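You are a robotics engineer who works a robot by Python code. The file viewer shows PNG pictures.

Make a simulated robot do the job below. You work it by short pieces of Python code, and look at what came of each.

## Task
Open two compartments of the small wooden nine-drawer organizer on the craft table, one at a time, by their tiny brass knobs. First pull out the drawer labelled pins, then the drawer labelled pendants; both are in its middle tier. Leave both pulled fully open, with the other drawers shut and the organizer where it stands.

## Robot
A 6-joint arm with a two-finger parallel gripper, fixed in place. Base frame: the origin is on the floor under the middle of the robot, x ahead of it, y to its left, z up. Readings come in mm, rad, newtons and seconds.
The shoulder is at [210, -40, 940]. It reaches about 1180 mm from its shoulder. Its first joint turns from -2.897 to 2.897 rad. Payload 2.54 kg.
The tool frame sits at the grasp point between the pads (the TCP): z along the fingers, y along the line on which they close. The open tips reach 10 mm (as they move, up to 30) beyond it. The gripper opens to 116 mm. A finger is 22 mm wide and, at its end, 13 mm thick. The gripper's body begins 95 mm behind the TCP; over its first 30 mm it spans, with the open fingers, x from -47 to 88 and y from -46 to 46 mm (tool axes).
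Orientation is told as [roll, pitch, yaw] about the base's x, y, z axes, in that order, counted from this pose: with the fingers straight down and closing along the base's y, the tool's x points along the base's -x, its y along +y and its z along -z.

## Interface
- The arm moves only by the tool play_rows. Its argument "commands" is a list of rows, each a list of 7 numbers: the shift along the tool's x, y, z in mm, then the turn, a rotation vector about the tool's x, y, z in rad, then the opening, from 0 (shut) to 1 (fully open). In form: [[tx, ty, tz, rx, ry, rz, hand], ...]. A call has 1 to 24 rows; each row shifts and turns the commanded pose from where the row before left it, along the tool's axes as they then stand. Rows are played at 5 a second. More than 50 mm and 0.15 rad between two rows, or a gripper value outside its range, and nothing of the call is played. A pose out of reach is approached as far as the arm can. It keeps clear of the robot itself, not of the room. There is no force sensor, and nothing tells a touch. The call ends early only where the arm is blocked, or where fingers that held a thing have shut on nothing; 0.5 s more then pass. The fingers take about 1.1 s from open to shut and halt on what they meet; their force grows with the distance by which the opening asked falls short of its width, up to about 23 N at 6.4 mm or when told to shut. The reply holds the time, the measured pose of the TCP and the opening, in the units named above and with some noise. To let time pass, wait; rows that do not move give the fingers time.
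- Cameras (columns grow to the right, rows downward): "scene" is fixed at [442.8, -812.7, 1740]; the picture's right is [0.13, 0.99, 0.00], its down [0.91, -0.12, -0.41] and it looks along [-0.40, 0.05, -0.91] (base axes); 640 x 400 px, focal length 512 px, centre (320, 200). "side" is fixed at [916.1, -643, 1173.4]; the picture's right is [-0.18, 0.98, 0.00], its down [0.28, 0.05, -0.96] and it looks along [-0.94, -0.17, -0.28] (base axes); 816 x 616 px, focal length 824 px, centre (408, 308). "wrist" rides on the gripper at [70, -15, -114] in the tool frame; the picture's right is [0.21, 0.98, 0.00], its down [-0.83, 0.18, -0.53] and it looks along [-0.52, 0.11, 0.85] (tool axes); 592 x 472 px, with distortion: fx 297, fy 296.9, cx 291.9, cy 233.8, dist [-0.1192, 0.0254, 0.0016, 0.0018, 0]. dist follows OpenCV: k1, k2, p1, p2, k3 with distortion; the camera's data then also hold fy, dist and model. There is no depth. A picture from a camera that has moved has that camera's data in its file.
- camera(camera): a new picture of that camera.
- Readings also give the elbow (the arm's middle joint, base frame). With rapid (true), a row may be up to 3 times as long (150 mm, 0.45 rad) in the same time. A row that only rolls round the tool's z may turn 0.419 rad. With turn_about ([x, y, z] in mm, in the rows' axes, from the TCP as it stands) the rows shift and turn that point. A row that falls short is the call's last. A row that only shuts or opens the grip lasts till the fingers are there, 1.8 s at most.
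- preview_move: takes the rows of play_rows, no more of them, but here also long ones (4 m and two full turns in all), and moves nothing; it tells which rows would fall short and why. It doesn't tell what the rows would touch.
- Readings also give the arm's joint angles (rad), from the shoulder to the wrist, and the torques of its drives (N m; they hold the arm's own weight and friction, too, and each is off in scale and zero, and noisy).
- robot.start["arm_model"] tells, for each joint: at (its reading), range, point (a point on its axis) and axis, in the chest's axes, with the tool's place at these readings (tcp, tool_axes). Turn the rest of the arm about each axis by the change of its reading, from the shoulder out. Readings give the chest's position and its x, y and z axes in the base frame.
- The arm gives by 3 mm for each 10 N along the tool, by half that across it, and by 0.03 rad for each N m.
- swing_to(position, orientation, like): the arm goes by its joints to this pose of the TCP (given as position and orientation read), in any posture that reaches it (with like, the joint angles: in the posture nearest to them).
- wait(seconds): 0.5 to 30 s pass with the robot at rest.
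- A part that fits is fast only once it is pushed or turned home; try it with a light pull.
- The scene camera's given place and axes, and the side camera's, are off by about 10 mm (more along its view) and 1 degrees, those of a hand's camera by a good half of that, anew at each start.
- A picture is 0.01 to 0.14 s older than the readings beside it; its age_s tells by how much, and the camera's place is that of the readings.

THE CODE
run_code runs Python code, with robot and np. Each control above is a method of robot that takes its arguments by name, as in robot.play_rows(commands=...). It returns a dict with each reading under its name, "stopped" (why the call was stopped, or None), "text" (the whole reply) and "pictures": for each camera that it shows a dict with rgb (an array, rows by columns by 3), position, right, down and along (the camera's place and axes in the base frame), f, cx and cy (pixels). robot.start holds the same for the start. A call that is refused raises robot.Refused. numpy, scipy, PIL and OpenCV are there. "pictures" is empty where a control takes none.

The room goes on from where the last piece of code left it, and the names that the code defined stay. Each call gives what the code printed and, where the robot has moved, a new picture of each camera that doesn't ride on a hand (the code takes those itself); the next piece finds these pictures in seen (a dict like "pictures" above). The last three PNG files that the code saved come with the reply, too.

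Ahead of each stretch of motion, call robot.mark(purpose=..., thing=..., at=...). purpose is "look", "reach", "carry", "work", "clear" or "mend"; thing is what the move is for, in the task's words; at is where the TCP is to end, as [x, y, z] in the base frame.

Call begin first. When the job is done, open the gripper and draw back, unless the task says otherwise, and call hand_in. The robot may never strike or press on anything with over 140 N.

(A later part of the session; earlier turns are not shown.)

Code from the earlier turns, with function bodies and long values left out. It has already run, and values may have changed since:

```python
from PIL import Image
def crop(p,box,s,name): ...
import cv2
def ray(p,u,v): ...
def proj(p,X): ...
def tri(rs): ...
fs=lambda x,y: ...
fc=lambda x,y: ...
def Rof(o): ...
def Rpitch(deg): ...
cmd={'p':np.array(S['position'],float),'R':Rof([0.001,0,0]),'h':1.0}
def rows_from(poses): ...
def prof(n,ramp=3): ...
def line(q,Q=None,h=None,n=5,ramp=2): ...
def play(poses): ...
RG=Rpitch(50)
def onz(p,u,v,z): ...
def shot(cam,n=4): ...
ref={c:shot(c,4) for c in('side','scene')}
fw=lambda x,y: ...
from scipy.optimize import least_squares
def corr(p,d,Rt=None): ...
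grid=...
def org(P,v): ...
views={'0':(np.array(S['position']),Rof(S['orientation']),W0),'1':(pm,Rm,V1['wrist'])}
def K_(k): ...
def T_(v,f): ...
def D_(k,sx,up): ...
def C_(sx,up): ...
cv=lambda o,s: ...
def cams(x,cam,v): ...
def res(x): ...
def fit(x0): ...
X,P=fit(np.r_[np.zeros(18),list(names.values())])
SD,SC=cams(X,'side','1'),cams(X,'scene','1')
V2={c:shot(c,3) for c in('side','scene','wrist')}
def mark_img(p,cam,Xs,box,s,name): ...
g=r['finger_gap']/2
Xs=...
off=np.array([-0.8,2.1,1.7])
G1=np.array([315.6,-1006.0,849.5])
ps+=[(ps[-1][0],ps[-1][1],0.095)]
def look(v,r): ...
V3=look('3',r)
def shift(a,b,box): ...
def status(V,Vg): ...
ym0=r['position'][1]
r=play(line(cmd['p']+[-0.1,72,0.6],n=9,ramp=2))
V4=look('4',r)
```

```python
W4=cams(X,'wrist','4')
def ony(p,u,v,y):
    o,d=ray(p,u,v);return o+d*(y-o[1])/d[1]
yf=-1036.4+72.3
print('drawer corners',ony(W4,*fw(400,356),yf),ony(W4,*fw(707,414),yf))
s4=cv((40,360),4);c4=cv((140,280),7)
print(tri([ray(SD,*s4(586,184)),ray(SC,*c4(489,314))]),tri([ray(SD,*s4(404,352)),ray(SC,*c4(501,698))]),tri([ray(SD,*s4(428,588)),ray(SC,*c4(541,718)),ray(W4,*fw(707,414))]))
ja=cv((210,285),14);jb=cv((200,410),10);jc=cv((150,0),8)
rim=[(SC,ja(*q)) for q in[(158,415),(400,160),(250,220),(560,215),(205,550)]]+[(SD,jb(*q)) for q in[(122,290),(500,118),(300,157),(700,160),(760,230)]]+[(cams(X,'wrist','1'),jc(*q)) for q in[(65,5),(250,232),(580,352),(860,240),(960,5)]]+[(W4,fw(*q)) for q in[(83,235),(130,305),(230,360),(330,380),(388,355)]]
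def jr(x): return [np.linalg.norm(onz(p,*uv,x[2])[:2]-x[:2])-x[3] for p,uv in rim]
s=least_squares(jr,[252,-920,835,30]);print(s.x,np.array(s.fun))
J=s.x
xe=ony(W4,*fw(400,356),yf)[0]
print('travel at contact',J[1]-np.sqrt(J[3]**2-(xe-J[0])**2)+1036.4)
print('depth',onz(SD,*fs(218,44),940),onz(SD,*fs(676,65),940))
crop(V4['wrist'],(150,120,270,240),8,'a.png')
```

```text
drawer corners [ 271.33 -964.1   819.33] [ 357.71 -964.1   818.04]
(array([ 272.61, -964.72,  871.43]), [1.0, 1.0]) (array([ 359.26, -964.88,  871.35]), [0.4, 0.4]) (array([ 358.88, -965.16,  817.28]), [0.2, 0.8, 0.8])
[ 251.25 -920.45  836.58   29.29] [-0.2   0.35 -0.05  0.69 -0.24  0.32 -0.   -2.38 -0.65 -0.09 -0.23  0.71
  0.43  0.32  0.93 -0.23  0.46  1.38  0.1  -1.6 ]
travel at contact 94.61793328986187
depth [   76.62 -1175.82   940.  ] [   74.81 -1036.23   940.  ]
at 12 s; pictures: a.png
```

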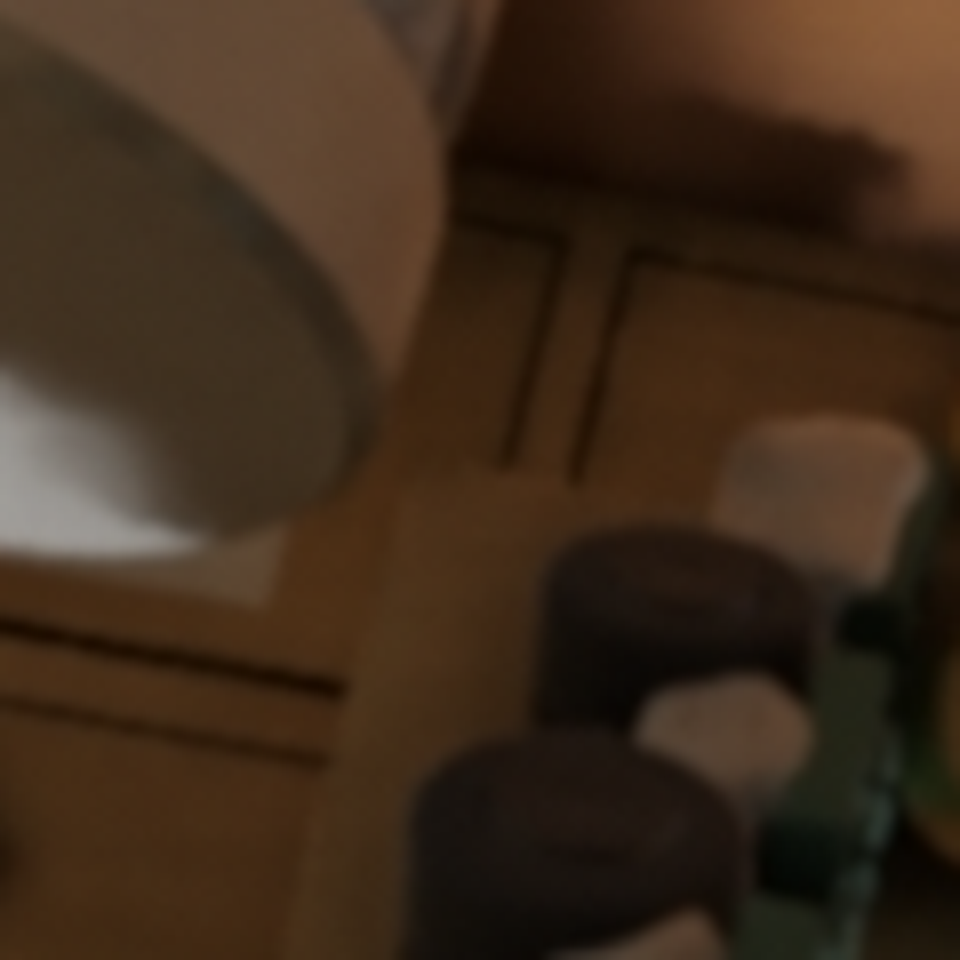

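```python
def ease(Vg,Vb,steps,ym0,tag):
    b=status(Vb,Vg);out=[]
    for i,d in enumerate(steps):
        r=play(line(cmd['p']+[0,d,0],n=1))
        V=look(tag+str(i),r);s=status(V,Vg);out.append(V);print('pulled',r['position'][1]-ym0,'\n')
        if s['org'][0][0]-b['org'][0][0]>.6 or s['orgsc'][0][0]-b['orgsc'][0][0]>.5 or np.abs(s['knob'][0]).max()>.8 or np.abs(s['jar'][0]-b['jar'][0]).max()>.5: print('HALT');break
    return out
E=ease(V3,V4,[5,5,5,5],ym0,'5_')
V5=E[-1]
crop(V5['wrist'],(120,80,400,330),4,'a.png')
crop(V5['side'],(40,360,300,580),4,'b.png')
crop(V5['scene'],(140,280,290,400),7,'c.png')
```

```text
{'org': (array([-0.46, -0.55], dtype=float32), 0.95), 'orgsc': (array([-0.48, -0.01], dtype=float32), 0.88), 'jar': (array([-0.03,  0.03], dtype=float32), 0.95), 'knob': (array([-0.  ,  0.07], dtype=float32), 0.92)}
clock: 12.1
position: [316.9, -929.0, 850.5]
orientation: [-0.004, -0.7, -1.567]
finger_gap: 15.7
joint angles: [1.426, 0.768, 0.0, 2.161, -0.122, 0.878, 0.187]
joint torques: [-2.72, -29.14, -1.01, -12.82, 0.38, -2.98, 0.05]
elbow: [255.1, -345.8, 1258.0]
joints allow a turn about the tool's z of: [2.793, -3.142]
chest position: [211.2, -3.1, 939.9]
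chest axes: [[1.0, -0.0001, -0.0005], [0.0001, 1.0, 0.0028], [0.0005, -0.0028, 1.0]]
stopped None cmd [ 316.3 -931.1  848.4] err [0.6 2.1 2.1] rot err mrad [-1.87  3.06  1.22]
{'org': (array([-0.4 , -0.31], dtype=float32), 0.96), 'orgsc': (array([-0.29,  0.04], dtype=float32), 0.92), 'jar': (array([-0.03,  0.04], dtype=float32), 0.93), 'knob': (array([0.03, 0.04], dtype=float32), 0.93)}
pulled 77.89999999999998 

clock: 12.6
position: [316.2, -924.7, 849.5]
orientation: [-0.004, -0.7, -1.567]
finger_gap: 15.7
joint angles: [1.426, 0.759, 0.0, 2.169, -0.122, 0.878, 0.187]
joint torques: [-2.05, -28.7, -1.47, -12.25, 0.11, -2.89, 0.0]
elbow: [255.5, -340.6, 1263.8]
joints allow a turn about the tool's z of: [2.793, -3.142]
chest position: [211.2, -3.1, 939.9]
chest axes: [[1.0, 0.0, -0.0005], [0.0, 1.0, 0.0028], [0.0005, -0.0028, 1.0]]
stopped None cmd [ 316.3 -926.1  848.4] err [-0.1  1.4  1.1] rot err mrad [-1.87  3.06  1.22]
{'org': (array([-0.5 , -0.34], dtype=float32), 0.96), 'orgsc': (array([-0.25,  0.05], dtype=float32), 0.93), 'jar': (array([-0.02,  0.07], dtype=float32), 0.93), 'knob': (array([ 0.07, -0.02], dtype=float32), 0.93)}
pulled 82.19999999999993 

clock: 13.2
position: [316.5, -921.0, 850.2]
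orientation: [-0.004, -0.7, -1.567]
finger_gap: 15.7
joint angles: [1.424, 0.749, 0.0, 2.18, -0.122, 0.876, 0.187]
joint torques: [-1.62, -29.09, -1.45, -12.47, -0.03, -2.81, 0.03]
elbow: [253.7, -340.8, 1266.6]
joints allow a turn about the tool's z of: [2.793, -3.142]
chest position: [211.2, -3.1, 939.9]
chest axes: [[1.0, 0.0, -0.0006], [0.0, 1.0, 0.0028], [0.0006, -0.0028, 1.0]]
stopped None cmd [ 316.3 -921.1  848.4] err [0.2 0.1 1.8] rot err mrad [-1.87  3.06  1.22]
{'org': (array([-0.59, -0.39], dtype=float32), 0.95), 'orgsc': (array([-0.33,  0.04], dtype=float32), 0.9), 'jar': (array([-0.01,  0.15], dtype=float32), 0.88), 'knob': (array([ 0.11, -0.04], dtype=float32), 0.92)}
pulled 85.89999999999998 

clock: 13.9
position: [317.4, -915.5, 850.5]
orientation: [-0.004, -0.7, -1.567]
finger_gap: 15.7
joint angles: [1.424, 0.74, 0.0, 2.189, -0.124, 0.878, 0.188]
joint torques: [-1.35, -27.96, -0.98, -12.57, 0.1, -2.85, 0.03]
elbow: [255.2, -337.0, 1270.0]
joints allow a turn about the tool's z of: [2.793, -3.142]
chest position: [211.2, -3.0, 939.9]
chest axes: [[1.0, 0.0, -0.0006], [0.0, 1.0, 0.0027], [0.0006, -0.0027, 1.0]]
stopped None cmd [ 316.3 -916.1  848.4] err [1.1 0.6 2.1] rot err mrad [-1.87  3.06  1.22]
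{'org': (array([-0.48, -0.23], dtype=float32), 0.96), 'orgsc': (array([-0.21,  0.06], dtype=float32), 0.94), 'jar': (array([0.  , 0.19], dtype=float32), 0.83), 'knob': (array([0.11, 0.23], dtype=float32), 0.86)}
pulled 91.39999999999998
at 14 s; pictures: scene, side, a.png, b.png, c.png
```

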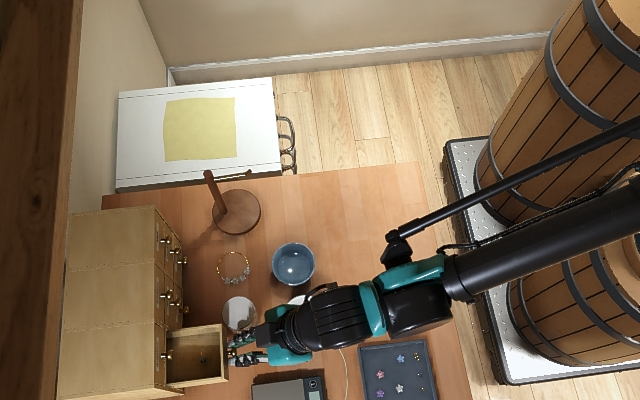

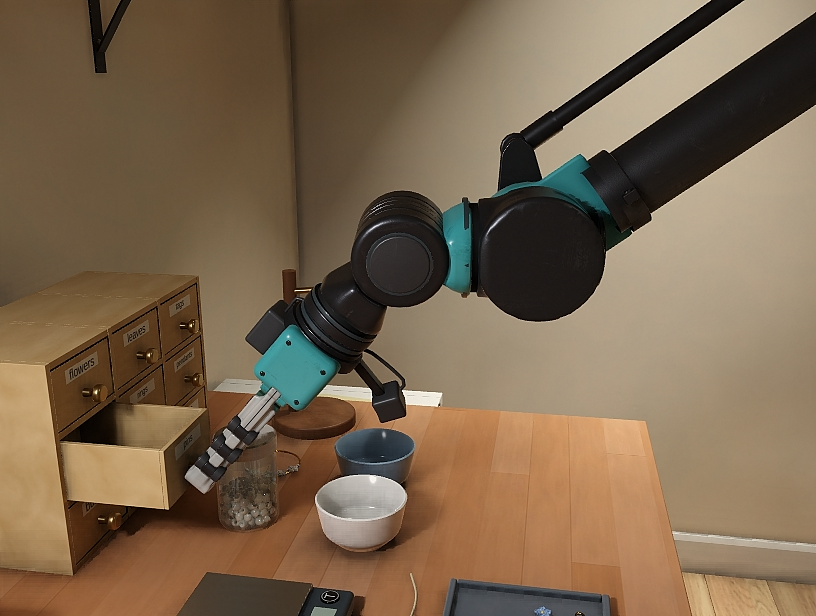

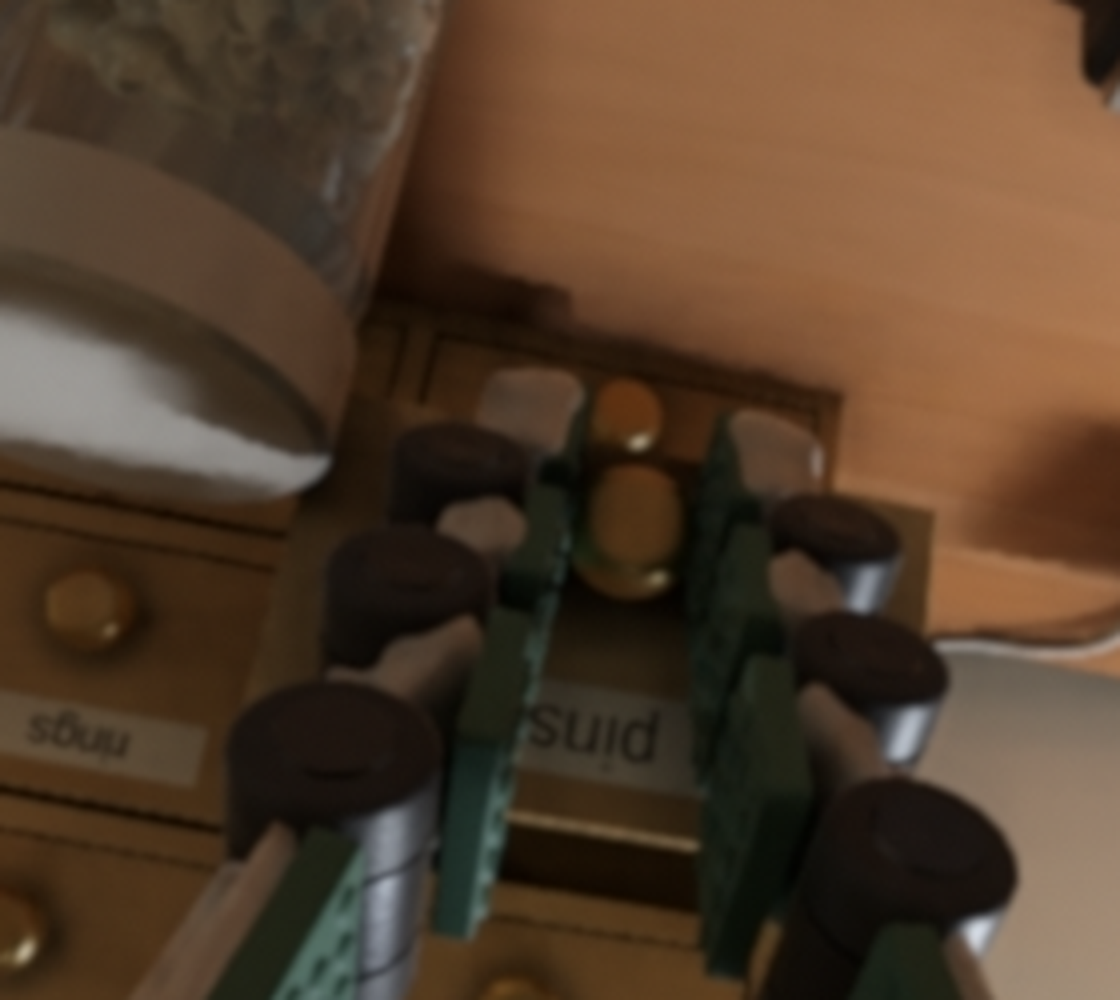

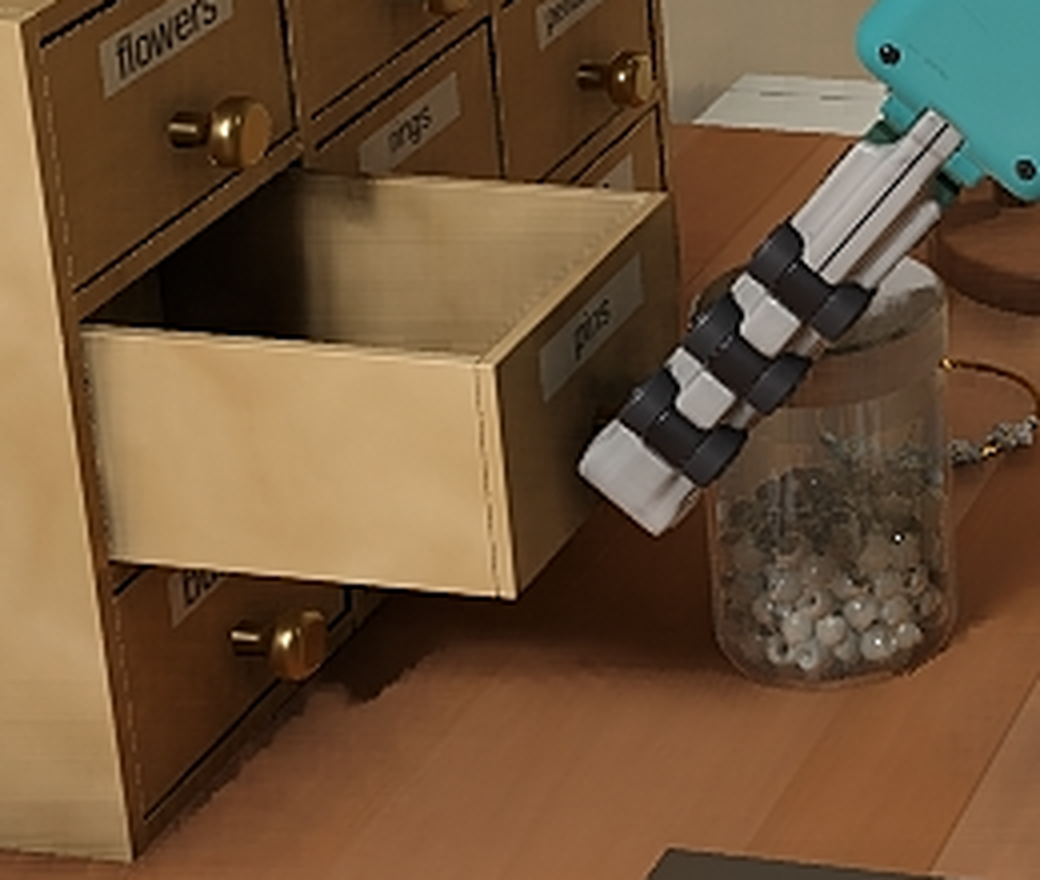

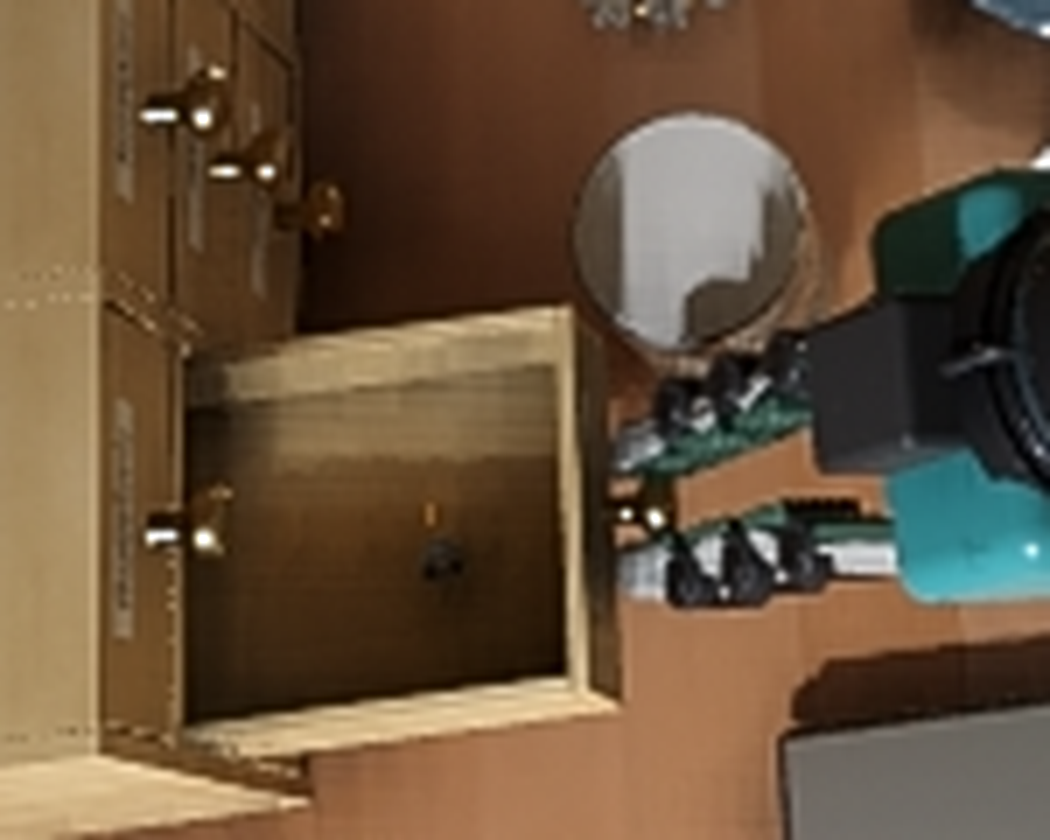

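```python
def onx(p,u,v,x):
    o,d=ray(p,u,v);return o+d*(x-o[0])/d[0]
print('back inner',onx(SD,*s4(161,295),275.5),'front',onx(SD,*s4(667,192),272.5))
def edge(V,row,x0,x1):
    g=V['side']['rgb'][row-2:row+3,x0:x1].mean((0,2));d=-np.diff(g);i=d.argmax();ww=np.clip(d[i-2:i+3],0,None);return x0+(np.arange(i-2,i+3)*ww).sum()/ww.sum()+.5
for V in [V4]+E:
    u=edge(V,492,135,176);print(u,onx(SD,u,492,359)[1]+1036.9)
p=dict(V5['side']);p['rgb']=255*(V5['side']['rgb']/255)**.5;crop(p,(50,380,260,520),5,'a.png')
p=dict(V5['wrist']);p['rgb']=255*(V5['wrist']['rgb']/255)**.6;crop(p,(160,140,260,240),9,'b.png')
p=dict(V5['scene']);p['rgb']=255*(V5['scene']['rgb']/255)**.7;crop(p,(200,290,270,360),14,'c.png')
```

```text
back inner [  275.5  -1073.86   835.73] front [ 272.5  -946.33  870.85]
144.81500981616992 71.37697871684156
149.5 75.56939466742881
155.41598639455782 80.8487797541975
161.74407983761841 86.47796603192967
166.80697098372258 90.96837725161049
at 14 s; pictures: a.png, b.png, c.png
```

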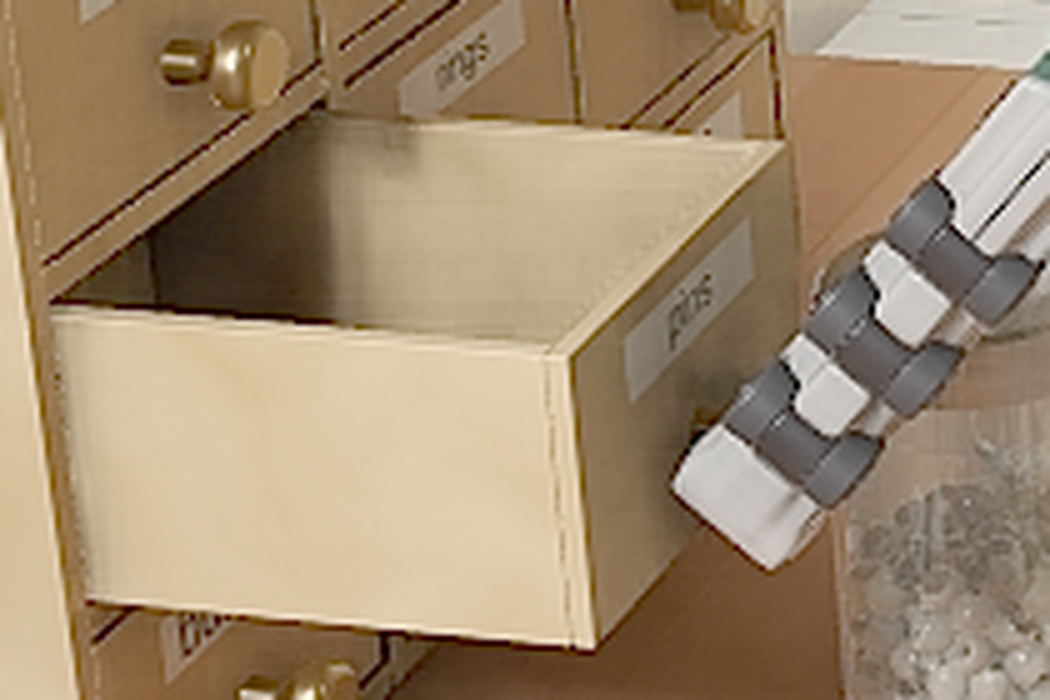

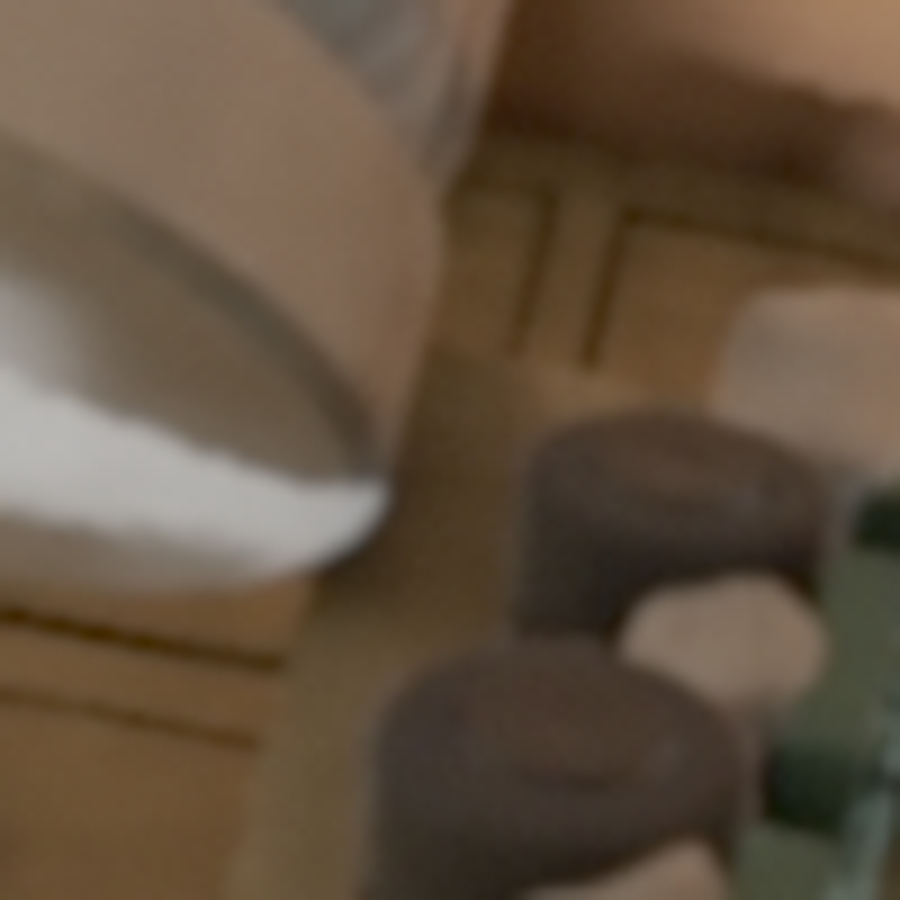

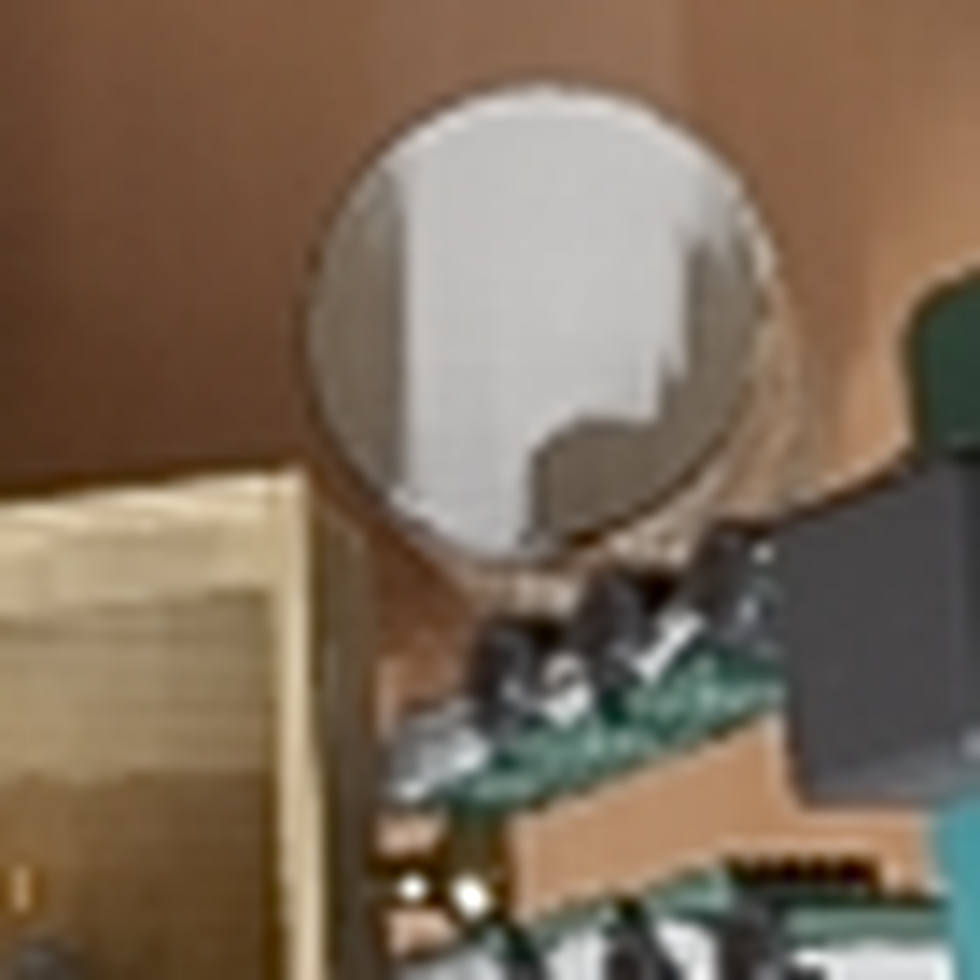

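```python
E2=ease(V3,V5,[3],ym0,'6_');V6=E2[-1]
u=edge(V6,492,135,180);print(u,onx(SD,u,492,359)[1]+1036.9)
p=dict(V6['wrist']);p['rgb']=255*(p['rgb']/255)**.6;crop(p,(160,140,260,240),9,'b.png')
p=dict(V6['scene']);p['rgb']=255*(p['rgb']/255)**.7;crop(p,(200,290,270,360),14,'c.png')
print('bracelet',onz(SC,233,285,752),onz(SC,233,268,752))
```

```text
{'org': (array([-0.48, -0.23], dtype=float32), 0.96), 'orgsc': (array([-0.21,  0.06], dtype=float32), 0.94), 'jar': (array([0.  , 0.19], dtype=float32), 0.83), 'knob': (array([0.11, 0.23], dtype=float32), 0.86)}
clock: 14.5
position: [316.4, -913.8, 850.5]
orientation: [-0.004, -0.697, -1.565]
finger_gap: 15.7
joint angles: [1.424, 0.735, 0.0, 2.19, -0.122, 0.878, 0.188]
joint torques: [-0.69, -29.0, -1.23, -12.23, -0.14, -2.72, 0.03]
elbow: [255.9, -334.9, 1267.6]
joints allow a turn about the tool's z of: [2.793, -3.142]
chest position: [211.2, -3.1, 939.9]
chest axes: [[1.0, 0.0, -0.0006], [0.0, 1.0, 0.0028], [0.0006, -0.0028, 1.0]]
stopped None cmd [ 316.3 -913.1  848.4] err [ 0.1 -0.7  2.1] rot err mrad [1.12 3.07 3.23]
{'org': (array([-1.11, -0.79], dtype=float32), 0.96), 'orgsc': (array([-0.59,  0.05], dtype=float32), 0.88), 'jar': (array([0.01, 0.16], dtype=float32), 0.82), 'knob': (array([0.13, 0.21], dtype=float32), 0.85)}
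pulled 93.10000000000002 

170.4158830569328 94.16202249440028
bracelet [ 178.04 -936.06  752.  ] [ 143.79 -934.08  752.  ]
at 15 s; pictures: scene, side, b.png, c.png
```

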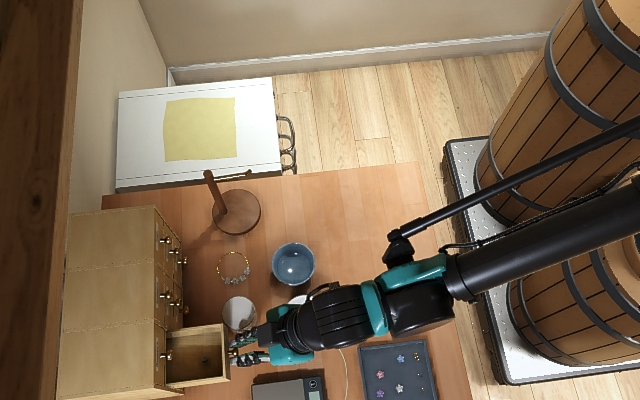

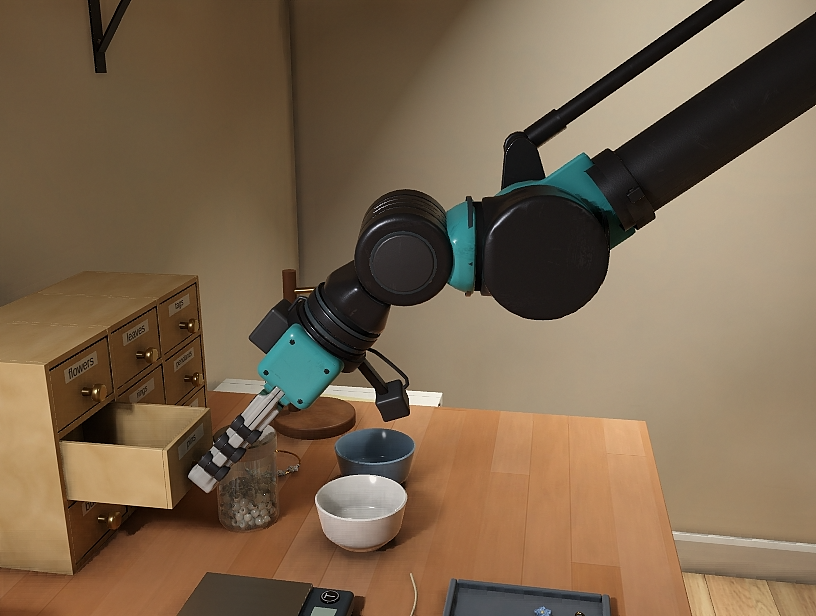

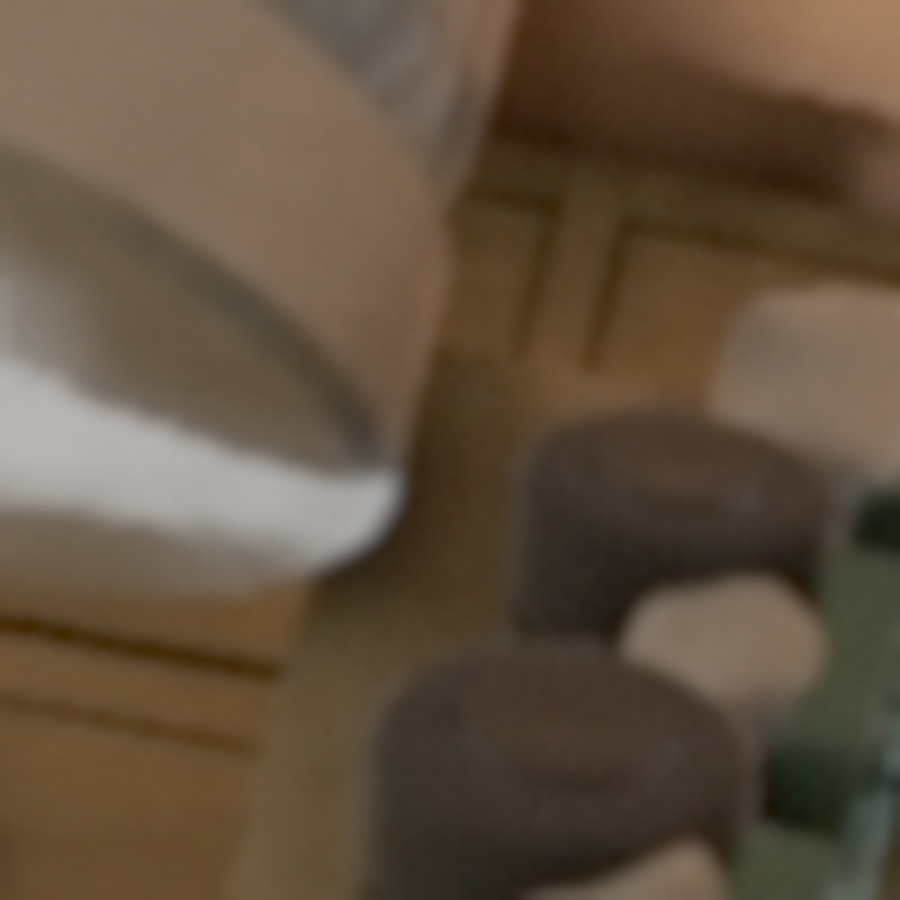

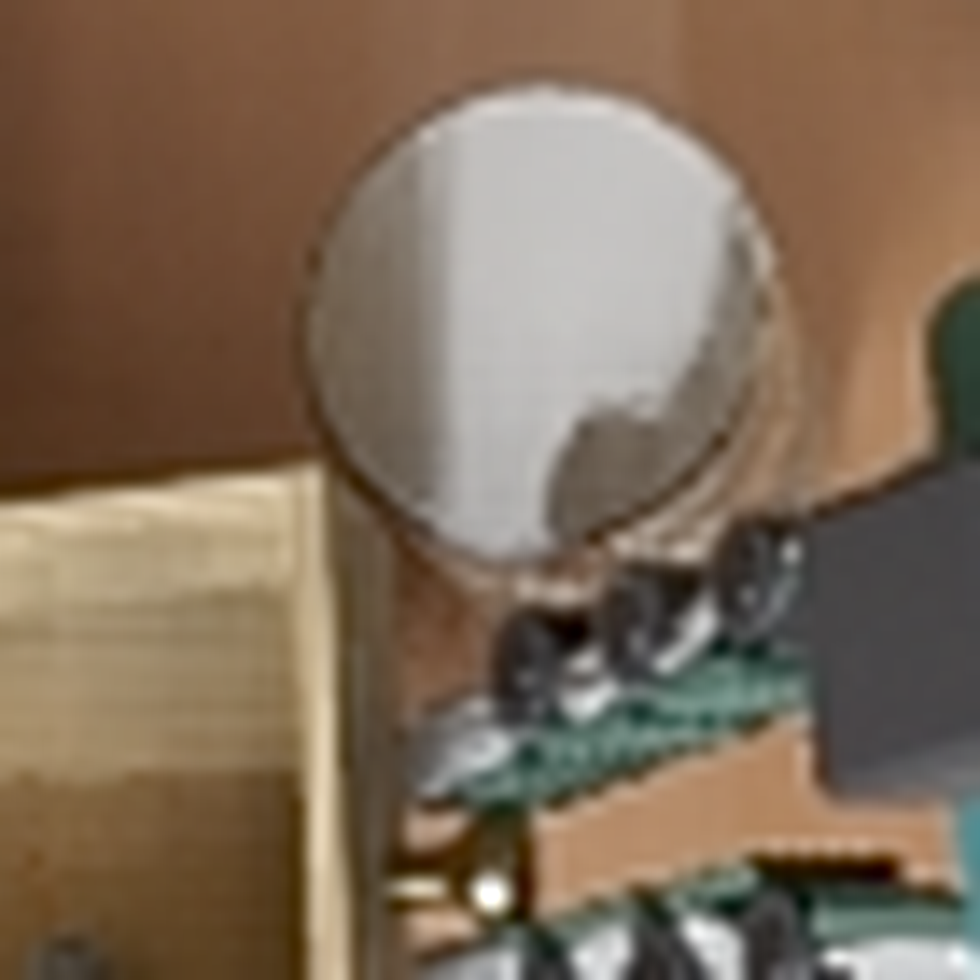

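```python
robot.mark(purpose='clear',thing='knob of the drawer labelled pins',at=[316,-893,877])
p0=cmd['p'].copy();hz=lambda mm:mm/116
mk=lambda L:[(np.array(q,float),RG,hz(g)) for q,g in L]
r=play(mk([(p0+[0,0,-1],24),(p0+[0,6,6],24),(p0+[0,17,21],24)]))
robot.mark(purpose='reach',thing='bead jar in the way of the drawer labelled pins',at=[251,-906,838])
r=play(mk([((309,-888,880),30),((292,-884,884),46),((272,-883,882),62),((257,-883,877),70),((250.3,-885,872),70)]))
V7=look('7',r);status(V7,V7)
g=r['finger_gap']/2
Xs=[[J[0]+J[3]*np.cos(t),J[1]+J[3]*np.sin(t),J[2]] for t in np.arange(0,6.28,.5236)]+[T_('7',lambda P:[x,y,27])(P) for x in(-10.5,10.5) for y in(-g,g)]
mark_img(V7['wrist'],cams(X,'wrist','7'),Xs,(140,40,440,300),4,'a.png')
mark_img(V7['side'],SD,Xs,(130,360,330,550),5,'b.png')
mark_img(V7['scene'],SC,Xs,(190,270,300,380),9,'c.png')
```

```text
clock: 16.4
position: [315.3, -893.4, 871.7]
orientation: [-0.004, -0.697, -1.565]
finger_gap: 23.5
joint angles: [1.421, 0.674, 0.0, 2.178, -0.126, 0.88, 0.192]
joint torques: [-0.48, -25.96, -1.07, -10.94, 0.0, -1.85, 0.03]
elbow: [252.9, -315.2, 1293.0]
joints allow a turn about the tool's z of: [2.793, -3.142]
chest position: [211.2, -2.7, 939.9]
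chest axes: [[1.0, 0.0, -0.0005], [0.0, 1.0, 0.0024], [0.0005, -0.0024, 1.0]]
stopped None cmd [ 316.3 -896.1  869.4] err [-1.   2.7  2.3] rot err mrad [1.12 3.07 3.23]
clock: 17.7
position: [250.5, -884.3, 872.6]
orientation: [0.0, -0.696, -1.567]
finger_gap: 70.1
joint angles: [1.511, 0.642, 0.0, 2.201, -0.047, 0.874, 0.072]
joint torques: [-1.19, -25.01, -0.99, -11.32, -0.11, -1.57, 0.17]
elbow: [227.2, -302.4, 1296.4]
joints allow a turn about the tool's z of: [2.793, -2.967]
chest position: [211.1, -2.7, 939.9]
chest axes: [[1.0, 0.0002, -0.0004], [-0.0002, 1.0, 0.0023], [0.0005, -0.0023, 1.0]]
stopped None cmd [ 250.3 -885.   872. ] err [0.2 0.7 0.6] rot err mrad [2.13 0.   3.8 ]
{'org': (array([0.29, 0.01], dtype=float32), 0.9), 'orgsc': (array([0.19, 0.  ], dtype=float32), 0.9), 'jar': (array([0.12, 0.08], dtype=float32), 0.84), 'knob': (array([-0., -0.], dtype=float32), 1.0)}
at 18 s; pictures: scene, side, a.png, b.png, c.png
```

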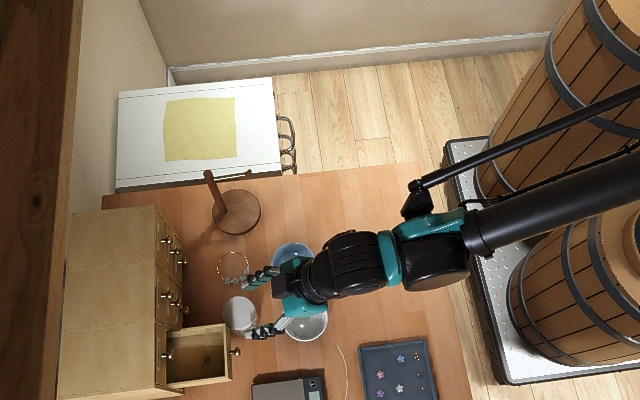

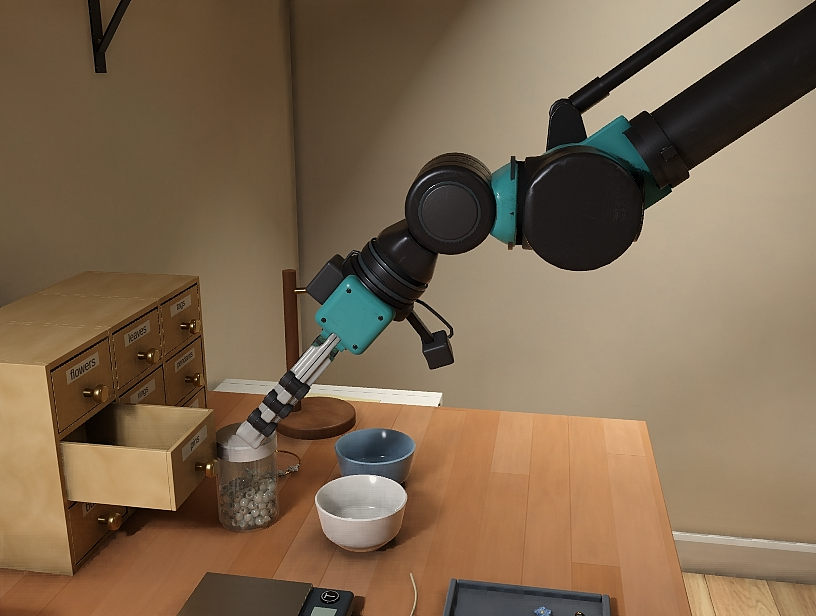

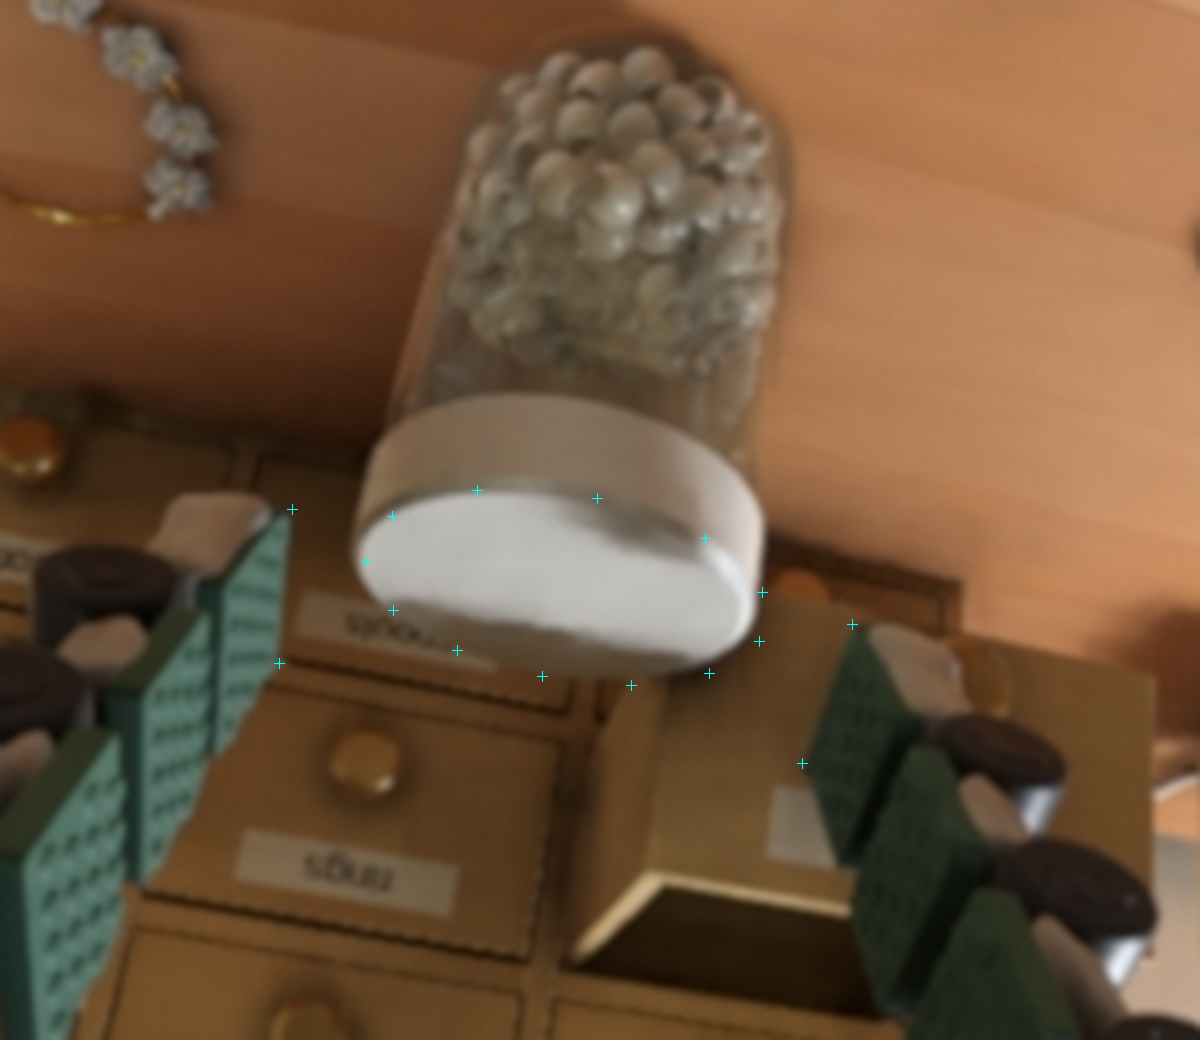

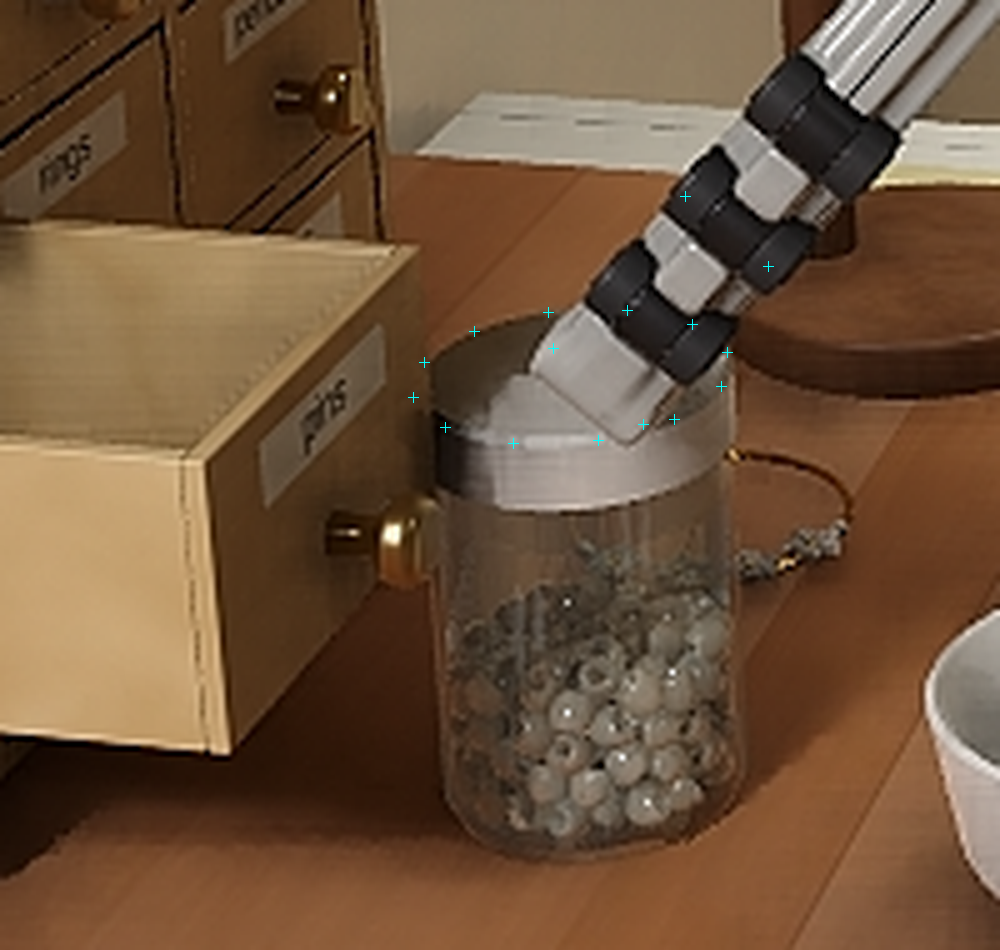

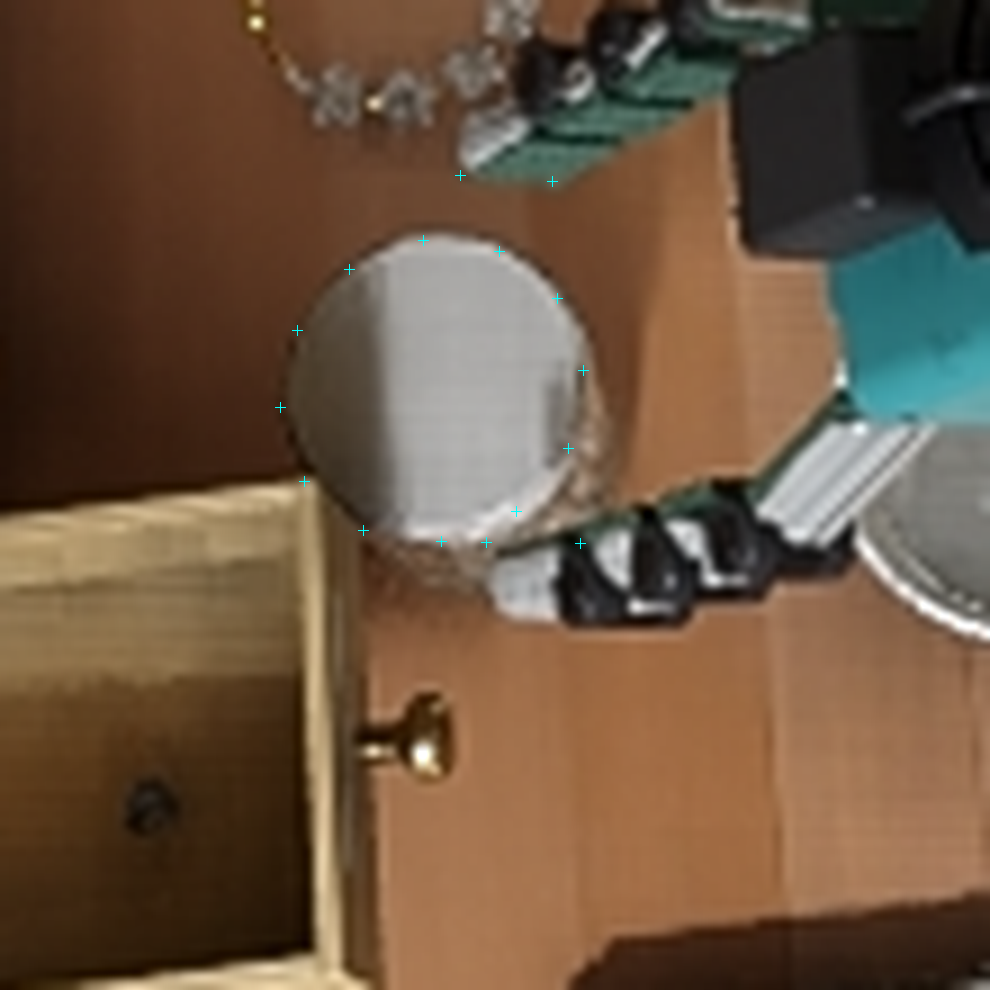

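```python
u=edge(V7,492,135,182);print(u,onx(SD,u,492,359)[1]+1036.9)
ps=line([249.6,-905.5,835],n=4,ramp=1);ps+=[(ps[-1][0],RG,hz(52))]
r=play(ps)
V8=look('8',r)
crop(V8['wrist'],(100,0,480,330),3,'a.png');crop(V8['side'],(130,360,330,550),5,'b.png');crop(V8['scene'],(190,270,300,380),9,'c.png')
```

```text
173.72046979865772 97.08112501026915
clock: 20.3
position: [248.4, -903.0, 837.6]
orientation: [0.003, -0.694, -1.57]
finger_gap: 59.4
joint angles: [1.518, 0.726, 0.0, 2.241, -0.038, 0.874, 0.063]
joint torques: [-0.7, -26.66, -1.12, -10.65, 0.06, -1.65, 0.13]
elbow: [225.0, -332.7, 1272.8]
joints allow a turn about the tool's z of: [2.793, -2.967]
chest position: [211.1, -2.8, 939.9]
chest axes: [[1.0, 0.0, -0.0005], [0.0, 1.0, 0.0024], [0.0005, -0.0024, 1.0]]
stopped None cmd [ 249.6 -905.5  835. ] err [-1.2  2.5  2.6] rot err mrad [ 4.13 -2.3   2.72]
at 20 s; pictures: scene, side, a.png, b.png, c.png
```

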